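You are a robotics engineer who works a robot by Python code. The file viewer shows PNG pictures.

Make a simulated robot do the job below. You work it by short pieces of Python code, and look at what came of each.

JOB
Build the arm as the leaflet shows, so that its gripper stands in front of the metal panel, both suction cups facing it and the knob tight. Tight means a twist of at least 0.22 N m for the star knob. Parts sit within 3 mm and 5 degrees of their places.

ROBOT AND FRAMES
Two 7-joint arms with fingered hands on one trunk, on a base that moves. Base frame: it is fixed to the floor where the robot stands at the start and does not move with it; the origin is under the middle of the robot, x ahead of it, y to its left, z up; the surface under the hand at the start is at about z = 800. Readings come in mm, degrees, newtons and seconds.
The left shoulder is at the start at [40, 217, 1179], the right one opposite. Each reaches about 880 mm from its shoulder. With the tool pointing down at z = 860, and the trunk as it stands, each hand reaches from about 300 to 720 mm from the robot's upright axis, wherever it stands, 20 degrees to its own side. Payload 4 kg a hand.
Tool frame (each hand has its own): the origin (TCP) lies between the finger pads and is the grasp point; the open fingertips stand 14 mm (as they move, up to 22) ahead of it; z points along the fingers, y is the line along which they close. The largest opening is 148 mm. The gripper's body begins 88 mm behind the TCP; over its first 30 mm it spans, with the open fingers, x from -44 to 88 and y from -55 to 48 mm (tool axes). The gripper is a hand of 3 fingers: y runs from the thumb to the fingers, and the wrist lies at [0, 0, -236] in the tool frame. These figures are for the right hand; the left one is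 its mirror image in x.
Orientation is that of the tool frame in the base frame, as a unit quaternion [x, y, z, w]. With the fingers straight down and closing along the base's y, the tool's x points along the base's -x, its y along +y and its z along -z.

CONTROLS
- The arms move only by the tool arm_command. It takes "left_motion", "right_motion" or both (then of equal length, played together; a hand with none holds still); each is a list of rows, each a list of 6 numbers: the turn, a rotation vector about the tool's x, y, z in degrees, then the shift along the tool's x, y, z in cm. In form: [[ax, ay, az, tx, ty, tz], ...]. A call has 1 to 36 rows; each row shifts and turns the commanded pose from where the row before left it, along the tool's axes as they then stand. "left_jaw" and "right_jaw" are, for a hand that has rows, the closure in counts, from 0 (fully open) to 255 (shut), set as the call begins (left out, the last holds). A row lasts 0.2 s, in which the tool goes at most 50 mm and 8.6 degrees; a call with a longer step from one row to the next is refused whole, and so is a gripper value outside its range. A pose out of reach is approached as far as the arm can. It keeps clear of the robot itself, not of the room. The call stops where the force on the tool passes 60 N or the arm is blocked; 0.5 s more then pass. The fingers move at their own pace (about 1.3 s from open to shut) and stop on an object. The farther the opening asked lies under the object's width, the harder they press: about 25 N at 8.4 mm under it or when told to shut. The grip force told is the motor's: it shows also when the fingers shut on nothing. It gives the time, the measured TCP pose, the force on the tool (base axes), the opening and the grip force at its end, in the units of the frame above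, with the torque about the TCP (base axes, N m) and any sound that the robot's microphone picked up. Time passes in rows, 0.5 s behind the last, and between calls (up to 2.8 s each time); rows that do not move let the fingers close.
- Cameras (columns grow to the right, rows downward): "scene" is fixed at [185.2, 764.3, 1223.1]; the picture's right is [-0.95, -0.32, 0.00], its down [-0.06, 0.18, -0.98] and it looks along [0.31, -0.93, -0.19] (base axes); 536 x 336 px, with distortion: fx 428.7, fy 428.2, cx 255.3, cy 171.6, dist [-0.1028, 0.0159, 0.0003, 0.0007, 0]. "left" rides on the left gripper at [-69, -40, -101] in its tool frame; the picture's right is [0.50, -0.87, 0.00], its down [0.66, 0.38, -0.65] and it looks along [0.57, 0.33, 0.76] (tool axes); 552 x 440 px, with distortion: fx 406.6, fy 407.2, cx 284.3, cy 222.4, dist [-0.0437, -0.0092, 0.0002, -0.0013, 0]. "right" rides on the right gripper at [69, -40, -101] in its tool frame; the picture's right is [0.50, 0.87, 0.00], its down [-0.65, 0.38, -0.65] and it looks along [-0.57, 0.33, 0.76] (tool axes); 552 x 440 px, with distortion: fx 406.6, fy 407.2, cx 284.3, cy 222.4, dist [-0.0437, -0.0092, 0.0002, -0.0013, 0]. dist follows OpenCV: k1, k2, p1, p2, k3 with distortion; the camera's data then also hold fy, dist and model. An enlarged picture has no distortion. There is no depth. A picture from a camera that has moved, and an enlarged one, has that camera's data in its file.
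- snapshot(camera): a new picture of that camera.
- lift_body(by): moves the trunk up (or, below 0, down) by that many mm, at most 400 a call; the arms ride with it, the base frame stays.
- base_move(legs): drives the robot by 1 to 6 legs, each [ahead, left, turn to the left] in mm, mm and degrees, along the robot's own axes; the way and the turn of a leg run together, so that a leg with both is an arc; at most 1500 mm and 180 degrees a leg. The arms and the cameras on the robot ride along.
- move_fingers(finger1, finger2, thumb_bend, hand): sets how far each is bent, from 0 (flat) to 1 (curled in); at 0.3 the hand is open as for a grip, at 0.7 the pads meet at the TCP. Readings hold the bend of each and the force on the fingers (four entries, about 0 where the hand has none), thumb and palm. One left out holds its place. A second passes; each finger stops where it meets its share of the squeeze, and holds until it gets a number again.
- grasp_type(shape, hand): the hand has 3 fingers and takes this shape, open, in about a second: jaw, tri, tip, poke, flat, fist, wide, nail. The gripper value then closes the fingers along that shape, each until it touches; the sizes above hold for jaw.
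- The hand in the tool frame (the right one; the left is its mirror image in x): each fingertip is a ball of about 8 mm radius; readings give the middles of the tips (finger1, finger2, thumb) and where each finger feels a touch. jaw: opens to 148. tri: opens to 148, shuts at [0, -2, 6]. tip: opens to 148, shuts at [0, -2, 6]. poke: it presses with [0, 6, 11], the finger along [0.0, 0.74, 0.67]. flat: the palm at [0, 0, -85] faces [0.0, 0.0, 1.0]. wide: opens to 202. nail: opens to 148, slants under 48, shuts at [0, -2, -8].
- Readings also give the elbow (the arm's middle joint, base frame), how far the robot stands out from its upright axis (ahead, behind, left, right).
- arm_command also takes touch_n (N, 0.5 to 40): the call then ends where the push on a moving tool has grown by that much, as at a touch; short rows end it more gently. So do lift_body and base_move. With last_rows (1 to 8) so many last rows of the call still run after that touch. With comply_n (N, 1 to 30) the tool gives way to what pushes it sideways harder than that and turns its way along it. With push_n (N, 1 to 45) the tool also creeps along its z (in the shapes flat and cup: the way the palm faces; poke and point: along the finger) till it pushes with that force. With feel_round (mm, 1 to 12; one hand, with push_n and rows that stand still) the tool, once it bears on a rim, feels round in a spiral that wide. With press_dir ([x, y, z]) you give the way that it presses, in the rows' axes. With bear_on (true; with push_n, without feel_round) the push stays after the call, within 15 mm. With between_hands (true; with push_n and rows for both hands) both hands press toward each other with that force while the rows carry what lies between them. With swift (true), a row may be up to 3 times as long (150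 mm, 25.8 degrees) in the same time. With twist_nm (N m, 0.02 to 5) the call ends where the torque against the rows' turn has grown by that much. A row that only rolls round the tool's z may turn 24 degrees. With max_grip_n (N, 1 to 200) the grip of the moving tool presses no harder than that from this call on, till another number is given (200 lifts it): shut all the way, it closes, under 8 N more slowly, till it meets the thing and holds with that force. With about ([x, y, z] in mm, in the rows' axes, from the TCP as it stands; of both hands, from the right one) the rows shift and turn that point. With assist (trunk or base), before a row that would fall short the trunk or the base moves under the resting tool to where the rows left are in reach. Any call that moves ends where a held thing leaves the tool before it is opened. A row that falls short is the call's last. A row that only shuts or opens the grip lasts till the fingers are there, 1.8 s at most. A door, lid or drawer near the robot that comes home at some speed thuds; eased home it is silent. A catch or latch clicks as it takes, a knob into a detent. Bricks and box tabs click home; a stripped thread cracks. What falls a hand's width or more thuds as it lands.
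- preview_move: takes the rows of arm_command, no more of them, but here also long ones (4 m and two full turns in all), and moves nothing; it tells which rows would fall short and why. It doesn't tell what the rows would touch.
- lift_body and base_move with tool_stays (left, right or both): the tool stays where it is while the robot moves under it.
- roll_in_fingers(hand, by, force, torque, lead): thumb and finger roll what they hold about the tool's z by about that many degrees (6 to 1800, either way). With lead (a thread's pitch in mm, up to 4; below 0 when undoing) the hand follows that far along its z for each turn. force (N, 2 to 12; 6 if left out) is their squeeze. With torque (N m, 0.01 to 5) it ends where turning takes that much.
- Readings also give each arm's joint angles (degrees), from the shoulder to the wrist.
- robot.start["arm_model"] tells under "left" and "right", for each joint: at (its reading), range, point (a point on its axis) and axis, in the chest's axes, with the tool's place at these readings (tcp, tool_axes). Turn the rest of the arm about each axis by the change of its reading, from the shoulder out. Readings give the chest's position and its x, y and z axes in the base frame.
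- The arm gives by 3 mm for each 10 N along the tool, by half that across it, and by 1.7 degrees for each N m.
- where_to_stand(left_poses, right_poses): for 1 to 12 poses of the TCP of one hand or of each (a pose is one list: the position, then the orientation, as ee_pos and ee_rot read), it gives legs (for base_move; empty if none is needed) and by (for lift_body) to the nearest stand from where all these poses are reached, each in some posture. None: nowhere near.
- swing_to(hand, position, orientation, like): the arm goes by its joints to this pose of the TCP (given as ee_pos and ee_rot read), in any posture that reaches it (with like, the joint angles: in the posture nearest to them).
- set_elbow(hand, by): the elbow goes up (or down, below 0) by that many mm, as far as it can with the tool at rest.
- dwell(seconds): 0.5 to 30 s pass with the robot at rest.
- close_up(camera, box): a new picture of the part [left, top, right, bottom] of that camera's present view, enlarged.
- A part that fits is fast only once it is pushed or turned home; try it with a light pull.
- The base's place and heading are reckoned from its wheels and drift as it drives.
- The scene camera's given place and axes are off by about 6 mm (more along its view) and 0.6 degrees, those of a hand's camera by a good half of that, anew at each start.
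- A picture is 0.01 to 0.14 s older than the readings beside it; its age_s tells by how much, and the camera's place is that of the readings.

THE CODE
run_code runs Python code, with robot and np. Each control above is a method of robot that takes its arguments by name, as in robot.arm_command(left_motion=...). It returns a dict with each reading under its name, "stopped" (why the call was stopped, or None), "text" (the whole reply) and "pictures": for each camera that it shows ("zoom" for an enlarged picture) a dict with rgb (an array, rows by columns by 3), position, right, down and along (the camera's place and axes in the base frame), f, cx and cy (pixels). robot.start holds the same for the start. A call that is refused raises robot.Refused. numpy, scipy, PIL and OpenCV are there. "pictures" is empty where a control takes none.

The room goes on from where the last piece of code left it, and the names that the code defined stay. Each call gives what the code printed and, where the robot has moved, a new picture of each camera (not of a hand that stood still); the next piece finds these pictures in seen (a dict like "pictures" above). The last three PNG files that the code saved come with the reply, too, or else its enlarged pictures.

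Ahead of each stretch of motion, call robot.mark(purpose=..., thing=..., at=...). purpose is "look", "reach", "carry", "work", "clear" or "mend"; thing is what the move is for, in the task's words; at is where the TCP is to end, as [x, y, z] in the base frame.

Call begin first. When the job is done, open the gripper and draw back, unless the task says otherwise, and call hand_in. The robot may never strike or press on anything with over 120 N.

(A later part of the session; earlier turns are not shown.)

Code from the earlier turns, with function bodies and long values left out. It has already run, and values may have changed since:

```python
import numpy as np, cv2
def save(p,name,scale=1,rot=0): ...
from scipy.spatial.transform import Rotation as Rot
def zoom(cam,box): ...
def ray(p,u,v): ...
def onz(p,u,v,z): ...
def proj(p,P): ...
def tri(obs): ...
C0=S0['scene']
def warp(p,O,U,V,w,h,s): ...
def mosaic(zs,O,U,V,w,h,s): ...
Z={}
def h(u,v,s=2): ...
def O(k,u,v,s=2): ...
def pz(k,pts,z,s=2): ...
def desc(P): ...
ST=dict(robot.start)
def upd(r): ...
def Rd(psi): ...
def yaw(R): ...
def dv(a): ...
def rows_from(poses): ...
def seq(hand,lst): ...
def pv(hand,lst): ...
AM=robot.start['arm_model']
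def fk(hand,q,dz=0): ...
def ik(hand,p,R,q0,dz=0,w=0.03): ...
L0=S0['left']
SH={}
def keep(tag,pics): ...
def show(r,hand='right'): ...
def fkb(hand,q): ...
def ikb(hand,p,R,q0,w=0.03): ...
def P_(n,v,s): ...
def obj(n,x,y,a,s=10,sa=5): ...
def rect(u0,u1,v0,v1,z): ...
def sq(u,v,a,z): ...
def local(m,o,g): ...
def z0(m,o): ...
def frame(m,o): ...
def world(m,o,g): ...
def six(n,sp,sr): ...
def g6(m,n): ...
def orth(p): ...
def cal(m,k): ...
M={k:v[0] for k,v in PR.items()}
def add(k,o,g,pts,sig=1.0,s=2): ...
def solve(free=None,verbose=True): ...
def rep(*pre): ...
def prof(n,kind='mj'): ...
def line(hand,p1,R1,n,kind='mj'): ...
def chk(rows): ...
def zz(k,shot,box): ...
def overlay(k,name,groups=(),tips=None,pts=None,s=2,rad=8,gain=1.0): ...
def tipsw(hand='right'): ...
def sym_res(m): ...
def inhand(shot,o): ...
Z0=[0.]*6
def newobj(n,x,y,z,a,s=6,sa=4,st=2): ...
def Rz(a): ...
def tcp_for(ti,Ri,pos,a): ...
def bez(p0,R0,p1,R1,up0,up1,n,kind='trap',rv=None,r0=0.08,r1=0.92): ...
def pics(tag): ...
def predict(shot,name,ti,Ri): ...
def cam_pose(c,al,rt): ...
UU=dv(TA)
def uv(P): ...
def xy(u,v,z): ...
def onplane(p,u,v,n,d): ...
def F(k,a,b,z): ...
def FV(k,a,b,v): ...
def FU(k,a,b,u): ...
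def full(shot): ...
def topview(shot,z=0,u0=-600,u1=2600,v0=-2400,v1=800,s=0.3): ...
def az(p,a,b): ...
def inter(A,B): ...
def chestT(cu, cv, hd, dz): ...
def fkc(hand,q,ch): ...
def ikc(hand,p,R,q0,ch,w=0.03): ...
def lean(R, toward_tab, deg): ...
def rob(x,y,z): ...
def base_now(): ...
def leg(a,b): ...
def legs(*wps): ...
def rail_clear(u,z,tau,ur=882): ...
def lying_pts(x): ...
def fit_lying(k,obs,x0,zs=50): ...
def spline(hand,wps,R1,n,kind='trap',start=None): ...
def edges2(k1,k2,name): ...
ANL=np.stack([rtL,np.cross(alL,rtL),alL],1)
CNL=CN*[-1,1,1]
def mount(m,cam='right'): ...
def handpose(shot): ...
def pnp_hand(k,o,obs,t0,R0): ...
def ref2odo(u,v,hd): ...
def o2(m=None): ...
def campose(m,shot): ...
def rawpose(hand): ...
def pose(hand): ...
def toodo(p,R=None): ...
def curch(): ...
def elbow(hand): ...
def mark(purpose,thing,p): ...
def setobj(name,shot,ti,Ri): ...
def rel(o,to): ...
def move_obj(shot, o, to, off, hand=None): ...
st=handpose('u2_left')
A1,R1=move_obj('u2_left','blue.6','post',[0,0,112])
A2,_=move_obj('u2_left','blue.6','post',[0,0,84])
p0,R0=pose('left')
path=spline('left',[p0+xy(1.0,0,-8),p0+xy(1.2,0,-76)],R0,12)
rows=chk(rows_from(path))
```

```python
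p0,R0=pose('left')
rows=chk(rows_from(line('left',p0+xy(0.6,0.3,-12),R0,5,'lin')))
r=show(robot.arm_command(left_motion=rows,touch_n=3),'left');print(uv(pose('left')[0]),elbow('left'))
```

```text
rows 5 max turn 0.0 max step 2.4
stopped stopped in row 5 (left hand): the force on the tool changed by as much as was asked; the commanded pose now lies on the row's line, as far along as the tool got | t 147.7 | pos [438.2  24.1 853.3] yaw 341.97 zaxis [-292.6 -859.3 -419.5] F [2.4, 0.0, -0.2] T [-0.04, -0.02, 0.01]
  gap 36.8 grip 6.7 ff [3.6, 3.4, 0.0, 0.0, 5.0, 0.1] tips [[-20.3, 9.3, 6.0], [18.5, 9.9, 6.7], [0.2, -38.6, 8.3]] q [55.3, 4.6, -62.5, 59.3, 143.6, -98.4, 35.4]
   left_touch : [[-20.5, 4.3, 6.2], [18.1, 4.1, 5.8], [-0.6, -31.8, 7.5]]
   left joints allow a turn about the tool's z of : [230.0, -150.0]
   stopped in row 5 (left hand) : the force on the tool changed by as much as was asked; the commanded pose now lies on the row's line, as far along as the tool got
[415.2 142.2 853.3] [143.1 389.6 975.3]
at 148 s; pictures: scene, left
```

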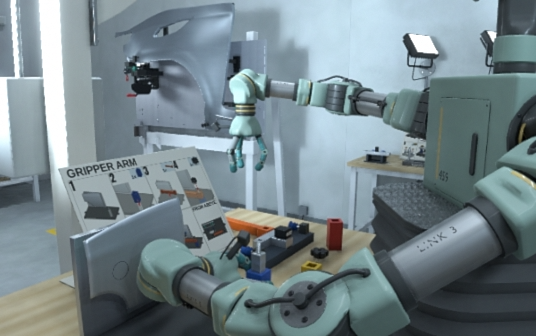

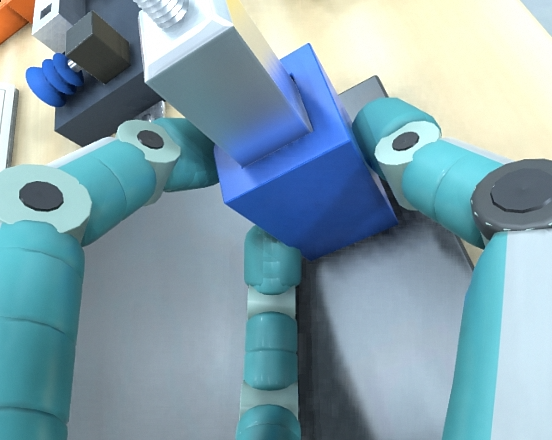

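```python
def seg_d(a,b,c,d):
    t=np.linspace(0,1,40)[:,None];A=a+(b-a)*t;B=c+(d-c)*t;return np.min(np.linalg.norm(A[:,None]-B[None],axis=2))
sc=np.array(C0['position']);tg=[xy(402,132,960),xy(402,332,940),xy(445,382,960)]
qa=np.array(ST['left_joint angles']);res=[]
for c in [xy(400,600,1260),xy(380,620,1240),xy(350,620,1280),xy(420,580,1300)]:
  alv=xy(415,230,900)-c;alv/=np.linalg.norm(alv);r0=np.cross(alv,[0,0,1.]);r0/=np.linalg.norm(r0)
  for roll in range(0,360,30):
    rt_=Rot.from_rotvec(alv*np.radians(roll)).apply(r0);R=Rot.from_matrix(np.stack([rt_,np.cross(alv,rt_),alv],1)@ANL.T);P=c-R.apply(CNL)
    q_,e,pts=ikc('left',P,R,np.array([95,35,-85,65,120,-100,40.]),curch())
    if e<1:
        d=min(min(seg_d(sc,t,pts[1],pts[3]),seg_d(sc,t,pts[3],pts[5]),seg_d(sc,t,pts[5],P)) for t in tg)
        print(uv(c),roll,q_,'tcp',uv(P),'z',uv(R.apply([0,0,100])),'el',uv(pts[3]),'sight',round(d),'turn',round(np.degrees((R*pose('left')[1].inv()).magnitude())))
```

```text
[ 400.  600. 1260.] 180 [ 105.6    7.5  -60.9   25.3  147.5 -164.   -88.6] tcp [ 403.6  511.7 1166.2] z [  0.3  -8.5 -99.6] el [ 170.2  428.3 1285.5] sight 162 turn 151
[ 400.  600. 1260.] 240 [ 124.7   37.1 -121.5   73.8  160.6  -66.1  172. ] tcp [ 408.6  509.9 1168.2] z [ 57.9 -29.1 -76.2] el [  -2.2  527.  1335.1] sight 166 turn 150
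[ 400.  600. 1260.] 270 [106.6  45.1 -97.   71.3 163.5 -69.2 141.3] tcp [ 409.4  508.  1170.3] z [ 67.6 -51.5 -52.7] el [ -17.3  562.2 1249.8] sight 114 turn 120
[ 400.  600. 1260.] 300 [ 82.6  36.4 -53.3  53.7 164.  -99.8 126.2] tcp [ 408.7  506.  1172.3] z [ 59.8 -74.7 -29.2] el [  37.9  551.2 1151.5] sight 31 turn 91
[ 380.  620. 1240.] 180 [ 103.2   12.6  -61.9   30.7  152.5 -164.   -84.3] tcp [ 388.4  526.9 1151.3] z [  1.3 -14.1 -99. ] el [ 152.8  455.9 1269.8] sight 143 turn 149
[ 380.  620. 1240.] 210 [  86.5   21.   -30.8   64.   140.8 -164.   -93.2] tcp [ 391.2  526.6 1151.9] z [ 34.4 -16.9 -92.4] el [ 115.8  506.6 1178.1] sight 66 turn 178
[ 380.  620. 1240.] 240 [ 123.9   40.7 -122.3   75.8  160.8  -64.   172. ] tcp [ 393.4  525.5 1153.5] z [ 59.7 -30.4 -74.3] el [ -20.1  538.  1323.7] sight 148 turn 152
[ 380.  620. 1240.] 270 [104.6  48.8 -97.   73.7 164.  -66.5 140.7] tcp [ 394.3  523.7 1155.6] z [ 70.3 -51.  -49.6] el [ -38.2  569.5 1236.4] sight 95 turn 123
[ 380.  620. 1240.] 300 [ 78.3  39.8 -51.   57.  164.  -96.5 125.7] tcp [ 393.7  521.8 1157.7] z [ 63.5 -73.2 -24.8] el [  15.1  558.3 1132.2] sight 11 turn 94
[ 350.  620. 1280.] 180 [ 108.4   17.4  -72.4   38.3  163.1 -164.   -75.8] tcp [ 364.6  532.3 1186.7] z [  1.5  -9.  -99.6] el [ 126.   471.6 1294.5] sight 160 turn 146
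[ 350.  620. 1280.] 210 [  91.7   25.6  -37.8   68.   147.  -164.   -85.9] tcp [ 367.5  532.3 1187.3] z [ 34.8  -9.6 -93.3] el [  93.4  520.6 1207.2] sight 89 turn 175
[ 350.  620. 1280.] 270 [ 112.4   52.6 -100.4   80.1  158.7  -63.8  147.9] tcp [ 370.8  529.4 1190.8] z [ 73.5 -43.  -52.4] el [ -69.7  568.7 1261.7] sight 129 turn 126
[ 350.  620. 1280.] 300 [ 84.4  47.5 -59.6  66.6 164.  -87.  126.3] tcp [ 370.4  527.3 1192.8] z [ 68.6 -66.8 -28.8] el [ -27.6  572.7 1162.7] sight 43 turn 96
[ 350.  620. 1280.] 330 [  78.6   21.7   -1.    34.8  164.  -153.1  139.1] tcp [ 368.6  525.6 1194.3] z [ 47.7 -87.1 -11.5] el [  98.6  516.6 1135.5] sight 20 turn 67
[ 420.  580. 1300.] 240 [ 126.7   32.4 -120.3   68.8  161.6  -71.4  172. ] tcp [ 423.7  497.3 1201.3] z [ 56.3 -25.9 -78.4] el [  18.   509.  1353.7] sight 201 turn 147
[ 420.  580. 1300.] 270 [109.9  40.  -96.1  66.  163.5 -75.5 143. ] tcp [ 424.4  495.1 1203.1] z [ 64.8 -50.7 -56.9] el [   8.3  548.8 1272.3] sight 143 turn 117
[ 420.  580. 1300.] 300 [  89.2   31.   -53.8   46.2  164.  -107.7  128.6] tcp [ 423.6  493.  1205. ] z [ 55.6 -75.2 -35.3] el [  69.8  536.2 1186.3] sight 65 turn 88
at 148 s; pictures: none, as the robot has not moved
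```

```python
pc,Rc=pose('left');lo,hi=np.array(AM['left']['range']).T
for P in [xy(150,430,1210),xy(200,450,1230),xy(250,470,1230),xy(170,400,1230),xy(250,500,1200)]:
  for dyaw in (-15,0,15):
    for pit in (0,-12):
      R=Rz(dyaw)*Rot.from_rotvec(UU*np.radians(pit))*Rc
      q_,e,pts=ikc('left',P,R,np.array([90,35,-85,75,145,-90,60.]),curch())
      if e<1:
        d=min(min(seg_d(sc,t,pts[1],pts[3]),seg_d(sc,t,pts[3],pts[5]),seg_d(sc,t,pts[5],P)) for t in tg)
        A=R.as_matrix()@ANL;pp=dict(L0);pp.update(position=P+R.apply(CNL),right=A[:,0],down=A[:,1],along=A[:,2])
        print(uv(P),dyaw,pit,q_,'el',uv(pts[3]),'sight',round(d),'px',proj(pp,np.array([xy(402,132,910),xy(402,332,905)])).round().tolist())
```

```text
at 148 s; pictures: none, as the robot has not moved
```

```python
for P in [xy(417,300,1050),xy(350,400,1150),xy(250,470,1230),xy(150,430,1210)]:
  for dyaw in (0,20,40,60):
      R=Rz(dyaw)*Rc
      q_,e,pts=ikc('left',P,R,np.array([80,25,-65,75,145,-100,60.]),curch())
      d=min(min(seg_d(sc,t,pts[1],pts[3]),seg_d(sc,t,pts[3],pts[5]),seg_d(sc,t,pts[5],P)) for t in tg)
      A=R.as_matrix()@ANL;pp=dict(L0);pp.update(position=P+R.apply(CNL),right=A[:,0],down=A[:,1],along=A[:,2])
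      print(uv(P),dyaw,q_,round(e,1),'el',uv(pts[3]),'sight',round(d),'px',proj(pp,np.array([xy(402,132,910),xy(402,332,905)])).round().tolist())
```

```text
[ 417.  300. 1050.] 0 [  69.2    6.8  -32.2   51.1  164.  -145.7   74.6] 3.7 el [ 168.   433.9 1067.3] sight 11 px [[325.0, 84.0], [428.0, 333.0]]
[ 417.  300. 1050.] 20 [ 70.6  26.2 -57.4  76.5 151.9 -91.6  56. ] 0.0 el [  85.2  511.9 1075.9] sight 15 px [[399.0, 61.0], [411.0, 345.0]]
[ 417.  300. 1050.] 40 [ 65.   34.2 -55.1  98.2 125.9 -66.4  72.3] 0.0 el [  32.6  532.9 1055.4] sight 7 px [[485.0, 60.0], [390.0, 350.0]]
[ 417.  300. 1050.] 60 [ 52.   30.  -39.6 115.8  91.9 -72.8 108.7] 0.0 el [ 24.6 504.7 991.2] sight 23 px [[576.0, 86.0], [370.0, 347.0]]
[ 350.  400. 1150.] 0 [  70.9   23.6  -31.5   71.9  164.  -131.5   78.1] 40.5 el [  93.1  509.9 1086.1] sight 9 px [[277.0, 106.0], [330.0, 263.0]]
[ 350.  400. 1150.] 20 [  70.2   27.   -27.1   72.5  164.  -130.7   86.8] 1.6 el [  73.4  522.3 1086.2] sight 9 px [[352.0, 64.0], [351.0, 239.0]]
[ 350.  400. 1150.] 40 [ 76.5  47.3 -53.6  93.2 149.5 -80.6  70.5] 0.0 el [ -30.8  570.7 1128.9] sight 46 px [[442.0, 40.0], [379.0, 223.0]]
[ 350.  400. 1150.] 60 [ 73.3  53.5 -51.2 111.8 120.6 -62.1  94.8] 0.0 el [ -71.7  576.3 1123.5] sight 77 px [[548.0, 42.0], [412.0, 216.0]]
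[ 250.  470. 1230.] 0 [  70.8   38.6  -26.6   88.1  164.  -120.4   81.3] 81.9 el [   8.5  555.6 1102. ] sight 41 px [[231.0, 136.0], [263.0, 258.0]]
[ 250.  470. 1230.] 20 [  69.9   41.7  -21.3   87.4  164.  -120.9   90.8] 40.4 el [ -12.7  562.3 1103.7] sight 50 px [[300.0, 79.0], [294.0, 211.0]]
[ 250.  470. 1230.] 40 [  73.3   51.   -27.5   88.2  164.  -112.9   91.6] 0.1 el [ -63.4  576.2 1129.8] sight 79 px [[388.0, 38.0], [337.0, 173.0]]
[ 250.  470. 1230.] 60 [ 85.   68.9 -52.4 106.1 147.7 -74.   85.6] 0.0 el [-164.4  576.6 1178.4] sight 145 px [[494.0, 19.0], [392.0, 149.0]]
[ 150.  430. 1210.] 0 [  61.2   52.3  -25.9  112.2  164.  -104.3   77.4] 101.6 el [ -83.8  569.7 1084.6] sight 86 px [[172.0, 181.0], [194.0, 314.0]]
[ 150.  430. 1210.] 20 [  56.1   55.6  -14.9  111.7  164.  -104.6   87.8] 57.0 el [-113.4  568.8 1079. ] sight 102 px [[230.0, 109.0], [215.0, 242.0]]
[ 150.  430. 1210.] 40 [  51.7   61.3   -6.1  112.4  164.  -104.1   96.2] 12.4 el [-154.2  567.5 1086.5] sight 123 px [[307.0, 50.0], [253.0, 180.0]]
[ 150.  430. 1210.] 60 [ 86.4  88.4 -57.2 123.2 156.7 -66.   77.8] 0.0 el [-280.8  536.6 1187.8] sight 123 px [[404.0, 9.0], [307.0, 131.0]]
at 148 s; pictures: none, as the robot has not moved
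```

```python
from scipy.optimize import minimize
ch=curch()
def evalq(q):
    P,Mx,pts=fkc('left',q,ch);A=Mx@ANL;c=P+Mx@CNL
    d=min(min(seg_d(sc,t,pts[1],pts[3])-5,seg_d(sc,t,pts[3],pts[5])-10,seg_d(sc,t,pts[5],P)-20) for t in tg)
    D=(np.array([xy(402,132,920),xy(402,332,905),xy(445,382,930)])-c)@A
    px=np.stack([406*D[:,0]/np.maximum(D[:,2],1)+284,406*D[:,1]/np.maximum(D[:,2],1)+222],1)
    return P,Mx,pts,c,d,px
def cost(q):
    P,Mx,pts,c,d,px=evalq(q);hng=lambda x:np.sum(np.maximum(x,0)**2);t=uv(P)
    return 0.02*np.sum((q-qa)**2)+hng(95-d)+.2*(hng(130-px[:,0])+hng(px[:,0]-430)+hng(50-px[:,1])+hng(px[:,1]-290))+hng(1090-t[2])+hng(250-np.hypot(t[0]-445,t[1]-382))+hng(250-np.hypot(t[0]-402,t[1]-232))+5*(hng(lo+12-q)+hng(q-hi+12))+.1*hng(np.linalg.norm(c-xy(402,132,920))-620)+hng(200-np.linalg.norm(pts[3]-sc))
best=[]
for x0 in ([100,45,-95,75,150,-70,135],[85,65,-55,105,140,-70,90],[105,40,-90,70,110,-90,120],[100,45,-80,90,100,-60,150]):
    s=minimize(cost,np.array(x0,float),method='Powell',options=dict(maxfev=2500,xtol=.1,ftol=1e-3));P,Mx,pts,c,d,px=evalq(s.x);best.append(s.x)
    print(round(s.fun),s.x,'tcp',uv(P),'cam',uv(c),'z',uv(Mx[:,2]*100),'el',uv(pts[3]),round(d),px.round().tolist())
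```

```text
474 [108.5  58.1 -96.1  77.1 152.5 -75.3 150.2] tcp [ 318.2  594.8 1147.3] cam [ 303.8  674.5 1247.6] z [ 69.  -33.5 -64.2] el [ -98.9  575.2 1239.8] 94 [[434.0, 217.0], [337.0, 179.0], [331.0, 128.0]]
189 [ 81.5  63.1 -51.3 130.3 152.4 -89.9  35.4] tcp [ 167.2  316.7 1124. ] cam [  64.3  337.2 1198.8] z [ 33.8 -60.6 -72. ] el [-128.3  580.5 1164.6] 95 [[230.0, 97.0], [350.0, 229.0], [345.0, 290.0]]
520 [  93.2   18.4  -16.4   13.1   97.2 -116.1  152.9] tcp [ 433.9  629.  1097.3] cam [ 432.3  715.1 1193.2] z [ 58.8 -35.  -72.9] el [ 121.   498.5 1221.8] 94 [[434.0, 291.0], [347.0, 262.0], [352.0, 223.0]]
207 [ 52.6  62.1 -15.4 121.3 152.5 -80.7  57.3] tcp [ 195.7  372.6 1204.7] cam [  88.3  388.9 1273.9] z [ 62.7 -71.1 -31.8] el [-153.6  568.1 1088.6] 118 [[412.0, 50.0], [405.0, 220.0], [358.0, 259.0]]
at 148 s; pictures: none, as the robot has not moved
```

```python
Pk,Mk,_,_,_,_=evalq(best[1]);Rk_=Rot.from_matrix(Mk);Pk=Pk+[0,0,10]
mark('clear','blue spacer',Pk)
r=show(robot.move_fingers(thumb_bend=0.42,hand='left'),'left')
p0,R0=pose('left')
path=spline('left',[p0+xy(5,6,3),p0+xy(7,45,25),p0+xy(-15,100,100)],R0,7)
rows1=chk(rows_from(path))
path2=bez(path[-1][0],R0,Pk,Rk_,xy(-30,50,80),0,12);rows2=chk(rows_from(path2))
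t=robot.preview_move(left_motion=rows1+rows2)['text'];print(t)
if 'every row' in t:
    r=show(robot.arm_command(left_motion=rows1),'left')
    if r['stopped'] is None:
        r=show(robot.arm_command(left_motion=rows2,left_jaw=0),'left');print(uv(pose('left')[0]),elbow('left'))
```

```text
stopped None | t 149.1 | pos [439.1  22.2 854.5] yaw 342.16 zaxis [-288.7 -861.2 -418.3] F [2.7, -1.3, 0.5] T [-0.04, -0.02, 0.02]
  gap 62.6 grip 1.3 ff [0.4, 2.5, 0.0, 0.0, 0.0, 0.0] tips [[-18.7, 11.3, 6.0], [21.3, 10.3, 5.9], [0.0, -63.6, 7.5]] q [55.3, 4.6, -62.5, 59.3, 143.6, -98.3, 35.3]
   left_mean force : [1.72, -0.45, -0.1]
   left_touch : [[-18.3, 3.2, 6.8], [21.0, 4.0, 6.2], None]
   right_mean force : [-0.06, 0.03, -0.28]
rows 7 max turn 0.0 max step 27.4
rows 12 max turn 6.6 max step 33.2
every row is in reach
left fingertips at the last pose, as now bent (base frame): [[338.0, 242.0, 1143.0], [368.0, 263.0, 1128.0], [306.0, 290.0, 1092.0]]
stopped stopped in row 3 (left hand): the held thing left the tool; the commanded pose is now the measured one | t 150.1 | pos [444.8  28.1 858.8] yaw 341.95 zaxis [-292.  -858.5 -421.6] F [-0.3, -0.1, 0.2] T [-0.01, -0.01, 0.02]
  gap 58.0 grip 0.0 ff [0.0, 0.0, 0.1, 0.1, 0.0, 0.0] tips [[-18.6, 10.4, 5.8], [17.1, 10.4, 5.8], [-0.6, -60.5, 6.4]] q [56.3, 4.4, -62.2, 57.4, 144.9, -100.0, 35.2]
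   left joints allow a turn about the tool's z of : [240.0, -150.0]
   stopped in row 3 (left hand) : the held thing left the tool; the commanded pose is now the measured one
at 150 s; pictures: scene, left
```

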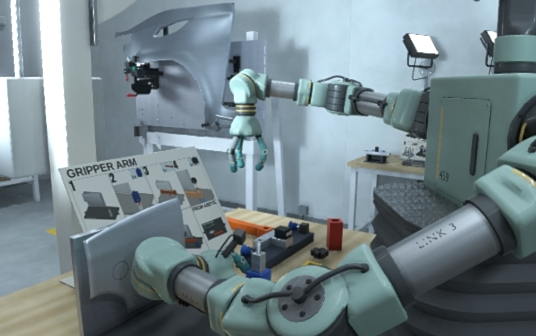

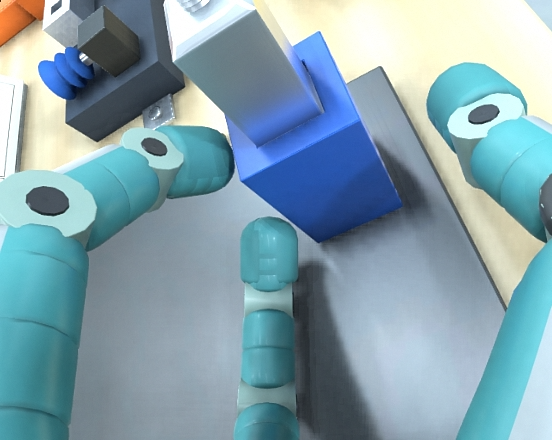

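```python
p0,R0=pose('left')
path=spline('left',[p0+xy(2,38,20),p0+xy(-20,92,95)],R0,6)
rows1=chk(rows_from(path))
path2=bez(path[-1][0],R0,Pk,Rk_,xy(-30,50,80),0,12);rows2=chk(rows_from(path2))
r=show(robot.arm_command(left_motion=rows1),'left')
if r['stopped'] is None:
    r=show(robot.arm_command(left_motion=rows2,left_jaw=0),'left');print(uv(pose('left')[0]),elbow('left'))
```

```text
rows 6 max turn 0.0 max step 29.9
rows 12 max turn 6.6 max step 33.2
stopped None | t 151.7 | pos [449.3 123.8 953.6] yaw 342.12 zaxis [-289.6 -858.8 -422.6] F [-0.3, -0.1, -0.1] T [-0.06, -0.01, -0.01]
  gap 58.2 grip 0.0 ff [0.0, 0.0, 0.0, 0.0, 0.1, 0.1] tips [[-18.6, 10.4, 5.8], [18.0, 9.8, 6.0], [-0.6, -60.5, 6.4]] q [64.9, 15.2, -60.8, 64.3, 158.5, -109.5, 45.2]
   left joints allow a turn about the tool's z of : [260.0, -130.0]
stopped None | t 155.2 | pos [ 248.8  263.4 1132.5] yaw 324.42 zaxis [ 160.9 -673.9 -721.1] F [0.0, 0.0, -0.3] T [0.02, -0.01, 0.01]
  gap 146.8 grip 0.0 ff [0.1, 0.0, 0.1, 0.0, 0.1, 0.1] tips [[-70.9, 40.3, 6.1], [71.0, 41.1, 5.2], [0.2, -82.1, 5.9]] q [72.9, 58.2, -36.6, 129.0, 155.6, -100.8, 45.0]
   left joints allow a turn about the tool's z of : [240.0, -150.0]
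[ 167.9  321.1 1132.5] [-107.7  576.6 1134.4]
at 155 s; pictures: scene, left
```

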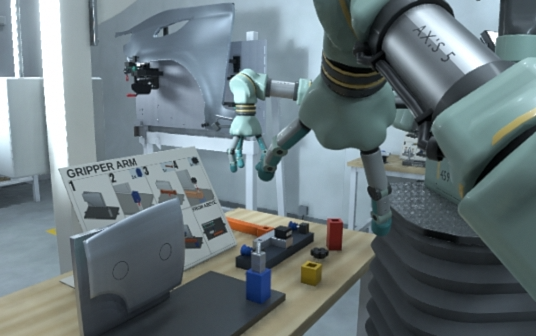

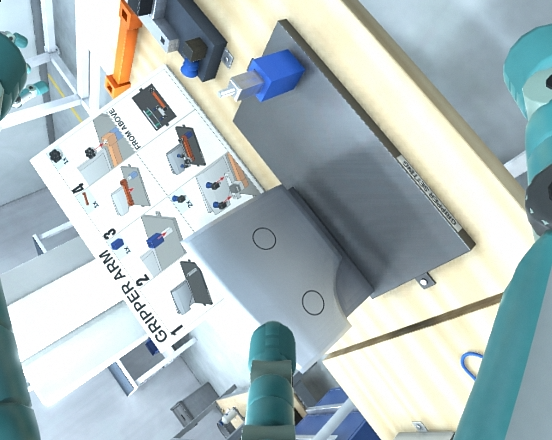

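```python
keep('u3',seen)
newobj('blue.7',M['post_x'],M['post_y'],M['zt']+M['h_plate'],M['post_a'],s=2,sa=2,st=.3)
gr=[('blue.7','top'),('blue.7','bot'),('post','top'),('post','stud'),('post','ptop'),('post','pbot'),('tray','bot'),('tray','top'),('beam','stop'),('beam','shole'),('beam','sbot'),('knob','c'),('cross','holeR'),('cross','top'),('cupA','top')]
zz('lu3a','u3_left',[195,10,335,130]);overlay('lu3a','a.png',gr)
zz('lu3b','u3_left',[350,200,490,310]);overlay('lu3b','b.png',gr)
SH['u1_right']['p']=robot.snapshot(camera='right')['pictures']['right']
zz('ru1','u1_right',[45,75,305,290]);overlay('ru1','c.png',gr)
```

```text
at 155 s; pictures: a.png, b.png, c.png
```

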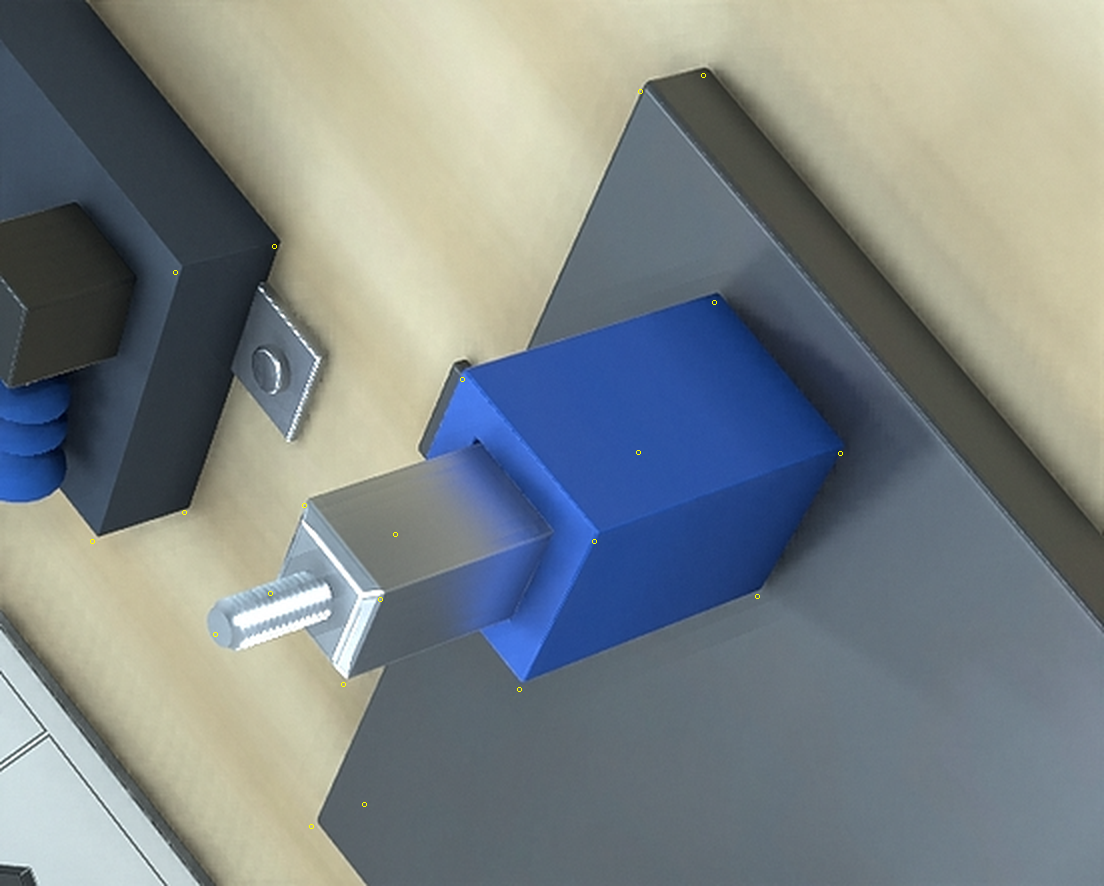

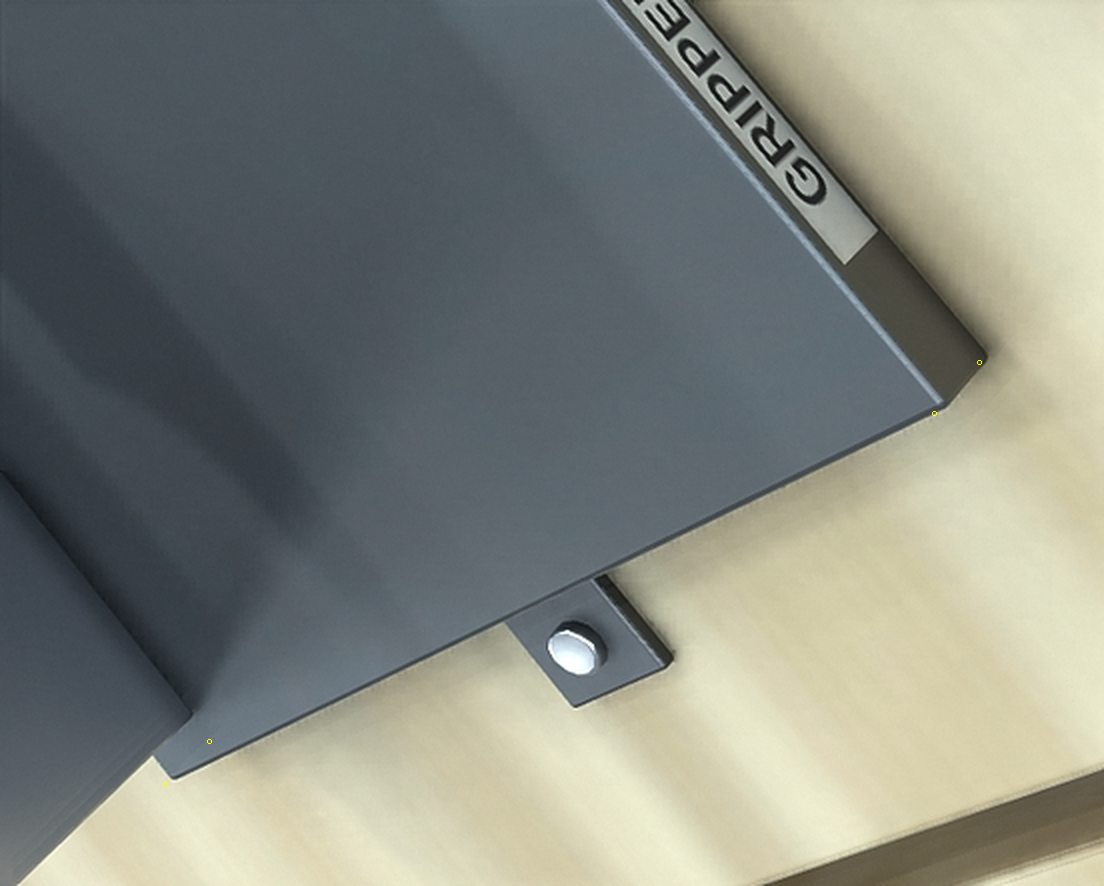

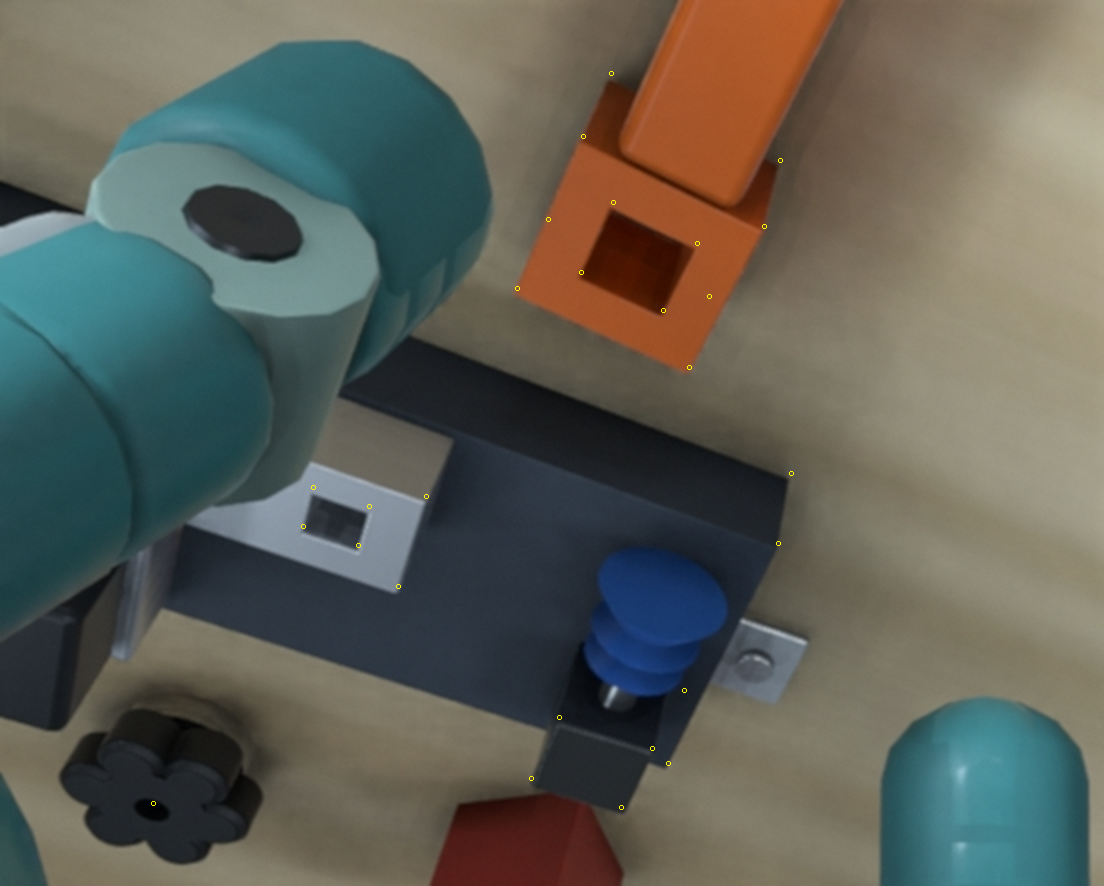

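```python
six('u3_left',1,.12)
add('lu3a','post','ptop',[(645,84),(316,821)]);add('lu3a','post','pbot',[(708,67)]);add('lu3a','post','top',[(309,499),(384,592),(347,679)]);add('lu3a','post','stud',[(220,628)])
add('lu3a','blue.7','top',[(467,371),(598,534),(524,683)]);add('lu3a','blue.7','bot',[(718,293),(844,447),(761,590)]);add('lu3a','tray','top',[(180,266),(99,536)]);add('lu3a','tray','bot',[(280,241),(189,507)])
add('lu3b','post','ptop',[(943,407),(173,780)]);add('lu3b','post','pbot',[(989,356)])
add('ru1','beam','stop',[(581,143),(763,232),(687,375),(515,295)]);add('ru1','beam','shole',[(612,208),(696,249),(662,317),(579,279)]);add('ru1','beam','sbot',[(608,81),(777,167)])
add('ru1','tray','bot',[(788,479)]);add('ru1','tray','top',[(776,550),(667,769)]);add('ru1','cross','top',[(425,503),(397,593)]);add('ru1','knob','c',[(152,810)]);add('ru1','cupA','top',[(557,724),(651,755),(622,814),(530,785)])
solve();rep('o2','right','post','u1','u3','zt','beam','L','h_');rel('blue.7','post')
tb,Rb=frame(M,'beam')
print('bar edges',[Rb.T@(onz(cal(M,'ru1'),*h(a,b),M['zt']+z)-tb) for a,b,z in [(620,143,26),(679,0,26),(744,200,2),(843,0,2)]],[Rb.T@(onz(cal(M,'r2_small'),*h(a,b),M['zt']+z)-tb) for a,b,z in [(0,490,27),(0,52,1)]])
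ba=M['beam_a'];Rg=Rd(ba+90);ey=Rg.apply([0,1,0])
Gb=tb+96*dv(ba)+[0,0,22.5]+1.5*ey
st=handpose('u1_right');print(uv(st[0]),uv(pose('right')[0]),uv(Gb))
path=spline('right',[Gb+9*ey+[0,0,70],Gb+7*ey+[0,0,12],Gb+5*ey+[0,0,1.5],Gb+0.5*ey],Rg,13,start=st);rows=chk(rows_from(path))
print(robot.preview_move(right_motion=rows)['text'])
```

```text
rms px 0.61 n 336
  bad ('r2_cup', 'cupA', 'top', 1) [612.5 628.5] [3.  1.5]
  bad ('r2_cup', 'cupA', 'bot', 1) [555.5 422.5] [-3.  -0.8]
zt=800.24(0.90) h_blue=59.50(0.17) h_yel=39.42(0.14) L=199.99(0.24) h_tall=39.54(0.17) h_small=27.52(0.12) h_plate=15.57(0.18) h_post=95.97(0.19) h_stud=118.01(0.26) h_tray=25.80(0.14) h_bar=21.61(0.17) h_box=47.02(0.36) h_cb=27.35(0.17) h_knob=25.51(0.24) beam_x=713.39(0.44) beam_y=-440.85(0.62) beam_a=160.06(0.07) post_x=423.22(0.49) post_y=17.02(0.63) post_a=-15.81(0.06) right_p0=2.13(0.34) right_r0=-0.04(0.05) right_p1=1.02(0.82) right_r1=-0.10(0.06) right_p2=-4.48(0.84) right_r2=0.03(0.05) o2_x=-75.73(0.75) o2_y=-24.95(0.95) o2_a=4.21(0.07) u3_left_p0=-0.00(0.74) u3_left_r0=-0.03(0.07) u3_left_p1=0.21(0.73) u3_left_r1=-0.08(0.08) u3_left_p2=0.20(0.64) u3_left_r2=0.02(0.07) u1_right_p0=0.05(0.45) u1_right_r0=0.06(0.07) u1_right_p1=-0.33(0.43) u1_right_r1=0.02(0.07) u1_right_p2=0.11(0.44) u1_right_r2=0.04(0.07)
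blue.7 in post [ 0.  -0.2  0.1] rot [-0.04, -0.04, -0.1]
bar edges [array([179.5, -11.6,  26. ]), array([150.2, -12.4,  26. ]), array([191.1,  14.6,   2. ]), array([145.2,  14. ,   2. ])] [array([151.3, -11. ,  27. ]), array([138.8,  11.2,   1. ])]
[ 700.4 -246.5  999.6] [ 700.1 -244.5  999.4] [ 710.5 -225.   822.7]
rows 13 max turn 0.0 max step 18.0
every row is in reach
right fingertips at the last pose, as now bent (base frame): [[689.0, -463.0, 817.0], [632.0, -438.0, 817.0], [689.0, -388.0, 817.0]]
at 155 s; pictures: scene
```

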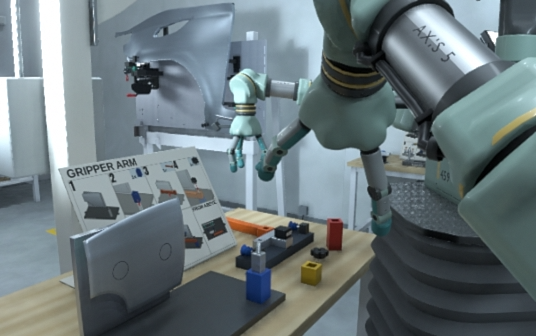

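```python
mark('reach','orange beam',Gb)
r=show(robot.arm_command(right_motion=rows,max_grip_n=26));print(uv(pose('right')[0]),uv(Gb))
def snap(tag,*cams): keep(tag,{c:robot.snapshot(camera=c)['pictures'][c] for c in cams})
snap('u4','right')
gr=[('beam','stop'),('beam','shole'),('beam','sbot')]
zz('ru4','u4_right',[0,0,552,440]);overlay('ru4','a.png',gr,tips=tipsw(),pts=[tb+Rb@np.array([x,y,z]) for x in range(20,181,20) for y in (-12,12) for z in (0,27.5)])
```

```text
stopped None | t 158.2 | pos [ 621.6 -408.5  822.5] yaw 250.08 zaxis [    2.8     5.7 -1000. ] F [0.0, -0.5, 0.4] T [-0.01, -0.02, 0.0]
  gap 59.9 grip 0.1 ff [0.2, 0.0, 0.0, 0.1, 0.0, 0.0] tips [[31.6, 18.0, 6.0], [-31.9, 18.2, 5.7], [0.0, -50.4, 6.0]] q [77.0, 67.6, -93.2, 60.9, -112.5, 88.0, -84.3]
   right joints allow a turn about the tool's z of : [260.0, -90.0]
[ 709.2 -224.3  822.5] [ 710.5 -225.   822.7]
at 158 s; pictures: scene, right, a.png
```

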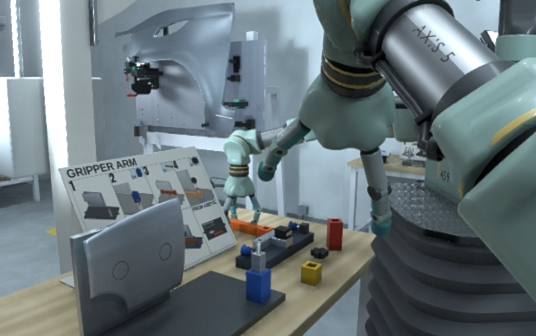

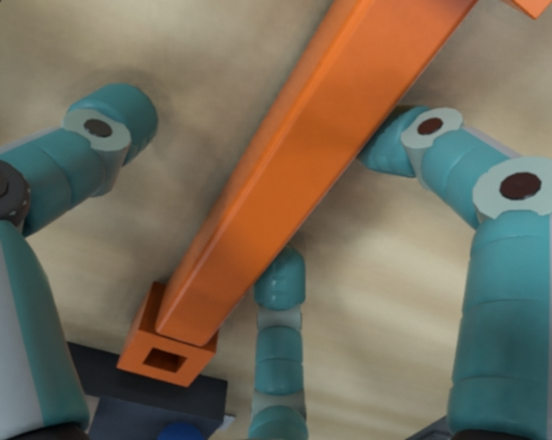

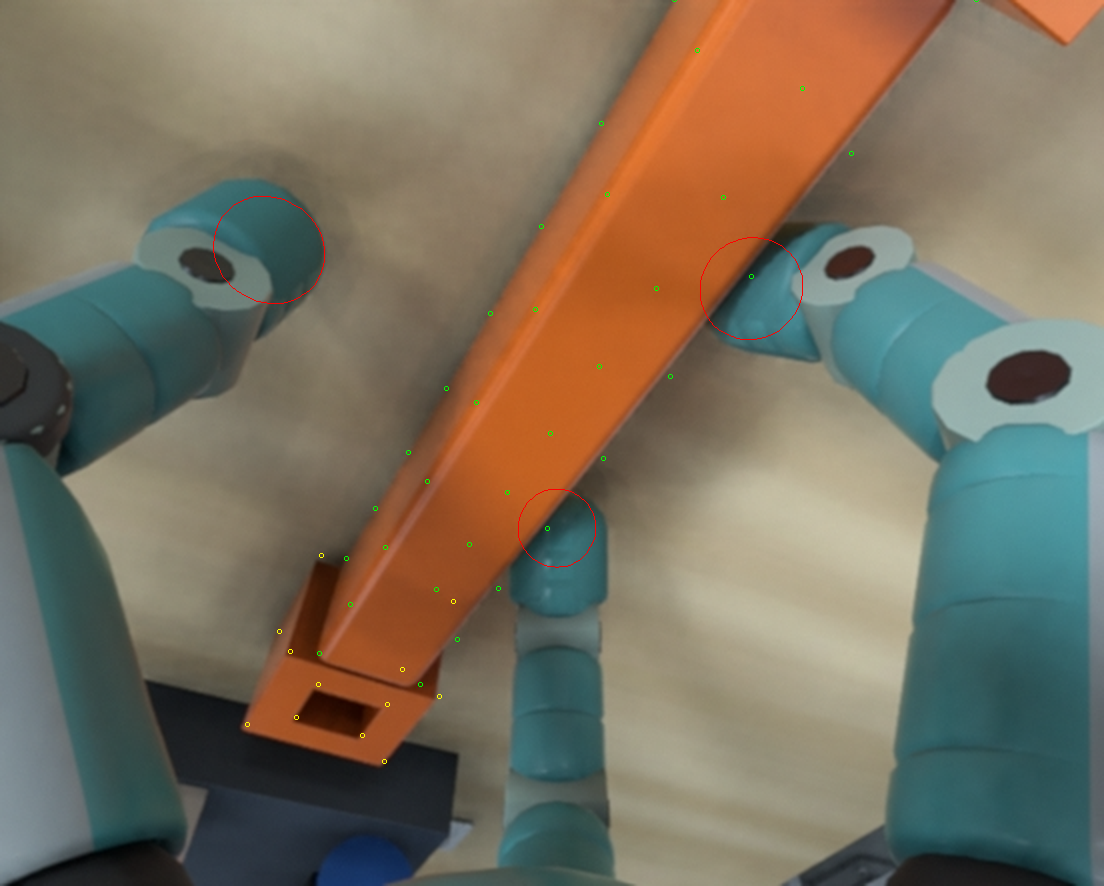

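```python
r=show(robot.move_fingers(thumb_bend=0.78,hand='right'));print(r['right_bend'])
r=show(robot.dwell(seconds=1.0));print(r['right_bend'])
```

```text
stopped None | t 159.7 | pos [ 622.1 -407.5  822.9] yaw 250.08 zaxis [    4.8     5.4 -1000. ] F [-0.1, 0.4, -0.2] T [0.04, -0.08, 0.0]
  gap 31.3 grip 18.6 ff [9.2, 9.7, 0.0, 0.0, 18.9, 0.1] tips [[31.0, 21.2, 6.1], [-31.2, 22.1, 6.4], [0.4, -12.1, 7.7]] q [77.0, 67.6, -93.2, 61.0, -112.5, 87.9, -84.3]
   left_mean force : [-0.21, 0.02, 0.07]
   right_mean force : [0.01, 0.55, 0.11]
   right_touch : [[31.1, 16.2, 6.3], [-30.4, 17.7, 6.1], [-0.4, -8.4, 7.2]]
[0.54, 0.54, 0.69]
stopped None | t 160.7 | pos [ 622.  -407.6  822.8] yaw 250.08 zaxis [   -3.7     2.5 -1000. ] F [0.0, -0.6, 2.1] T [0.01, -0.08, -0.05]
  gap 31.3 grip 19.5 ff [9.9, 10.2, 0.0, 0.0, 19.1, 0.0] tips [[31.0, 21.2, 6.1], [-31.2, 22.1, 6.4], [0.8, -12.8, 6.5]] q [77.1, 67.3, -93.3, 60.5, -112.6, 88.4, -84.6]
   left_mean force : [-0.08, -0.14, 0.11]
   right_mean force : [-0.03, -0.71, 1.92]
   right_touch : [[31.1, 15.9, 5.6], [-30.9, 16.5, 6.1], [-0.2, -7.9, 6.9]]
[0.54, 0.54, 0.69]
at 161 s; pictures: scene, right
```

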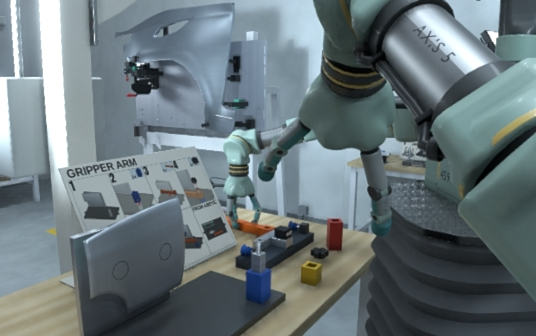

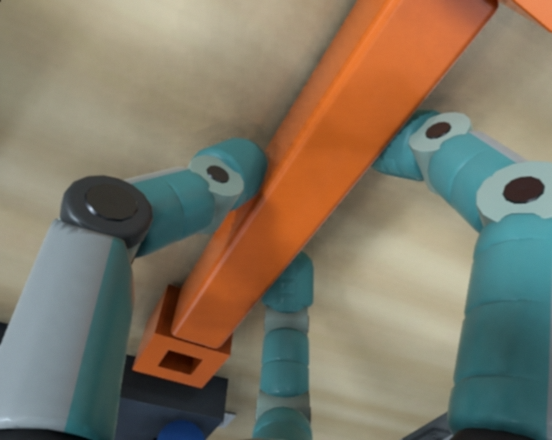

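```python
snap('u5','right');zz('ru5','u5_right',[0,0,552,440])
p0,R0=pose('right')
mark('carry','orange beam',xy(402,228,897))
rows=chk(rows_from(line('right',p0+[0,0,11],R0,4)))
r=show(robot.arm_command(right_motion=rows+[Z0]*4));print(r['right_bend'])
snap('u6','right');zz('ru6','u6_right',[0,0,552,440]);edges2('ru5','ru6','a.png')
zz('ru6b','u6_right',[110,265,270,400]);save(Z['ru6b'],'b.png',2)
```

```text
rows 4 max turn 0.0 max step 3.9
stopped None | t 162.4 | pos [ 622.2 -408.   833.4] yaw 249.97 zaxis [   -7.6     3.1 -1000. ] F [0.2, -0.3, -2.6] T [0.01, -0.03, 0.04]
  gap 31.4 grip 18.6 ff [8.7, 9.4, 0.1, 0.1, 18.3, 0.0] tips [[31.0, 21.2, 6.1], [-31.6, 20.5, 6.1], [0.8, -12.8, 6.5]] q [78.7, 67.9, -93.6, 61.3, -113.4, 90.3, -85.1]
   left_mean force : [-0.04, 0.09, 0.13]
   right_mean force : [-0.23, 0.17, -2.94]
   right_touch : [[31.3, 15.3, 7.0], [-30.5, 16.1, 5.6], [0.7, -8.0, 6.5]]
   right joints allow a turn about the tool's z of : [260.0, -80.0]
[0.54, 0.54, 0.69]
at 162 s; pictures: scene, right, a.png, b.png
```

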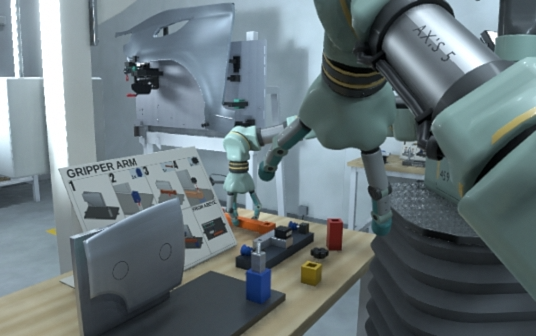

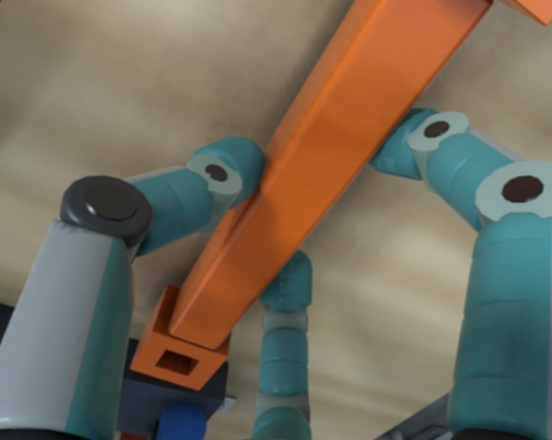

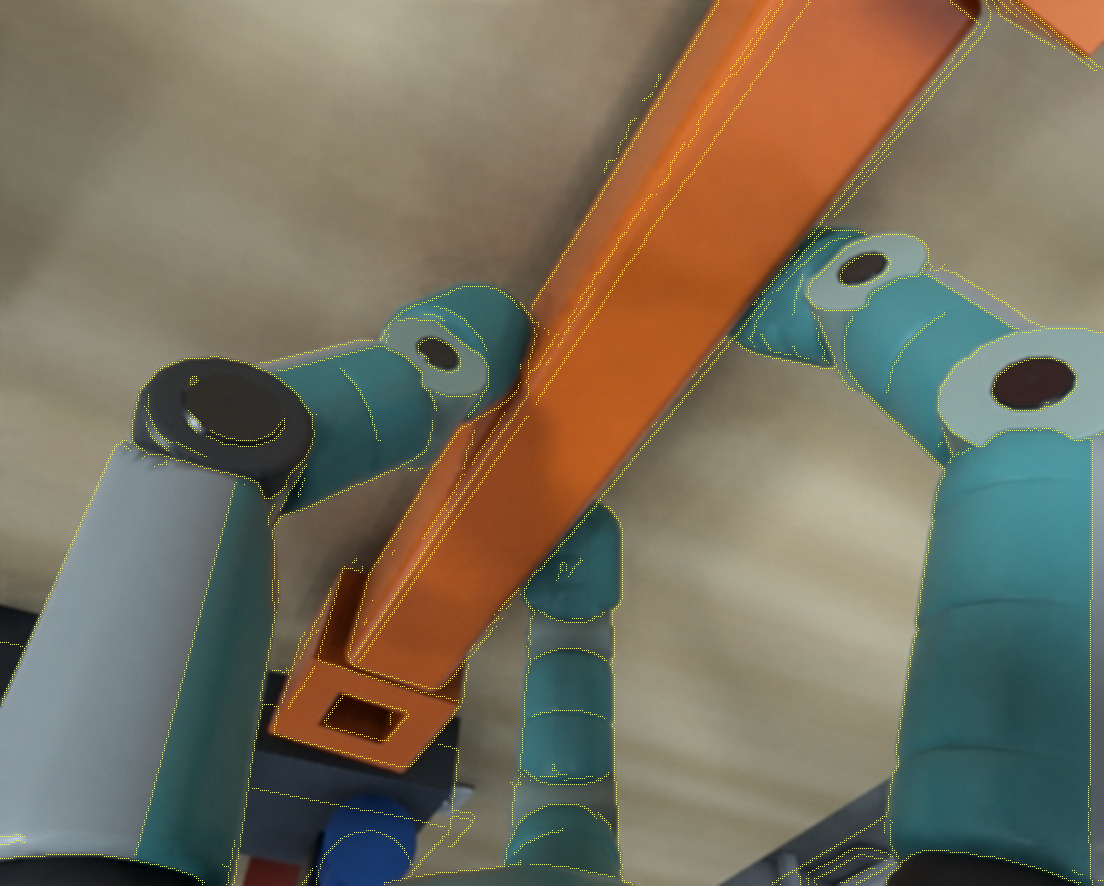

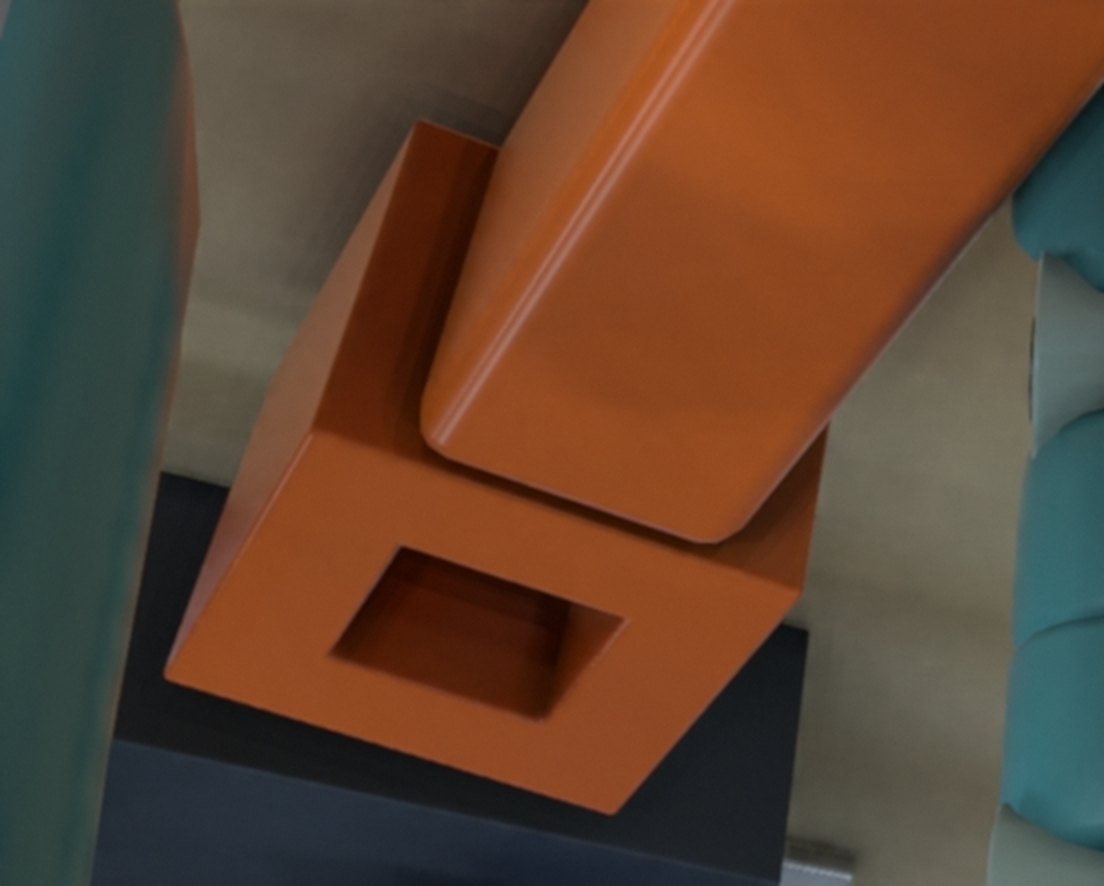

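```python
zz('ru6c','u6_right',[452,0,552,80]);save(Z['ru6c'],'a.png',2)
zz('su6','u3_scene',[205,195,295,255]);save(Z['su6'],'b.png',2)
```

```text
at 162 s; pictures: a.png, b.png
```

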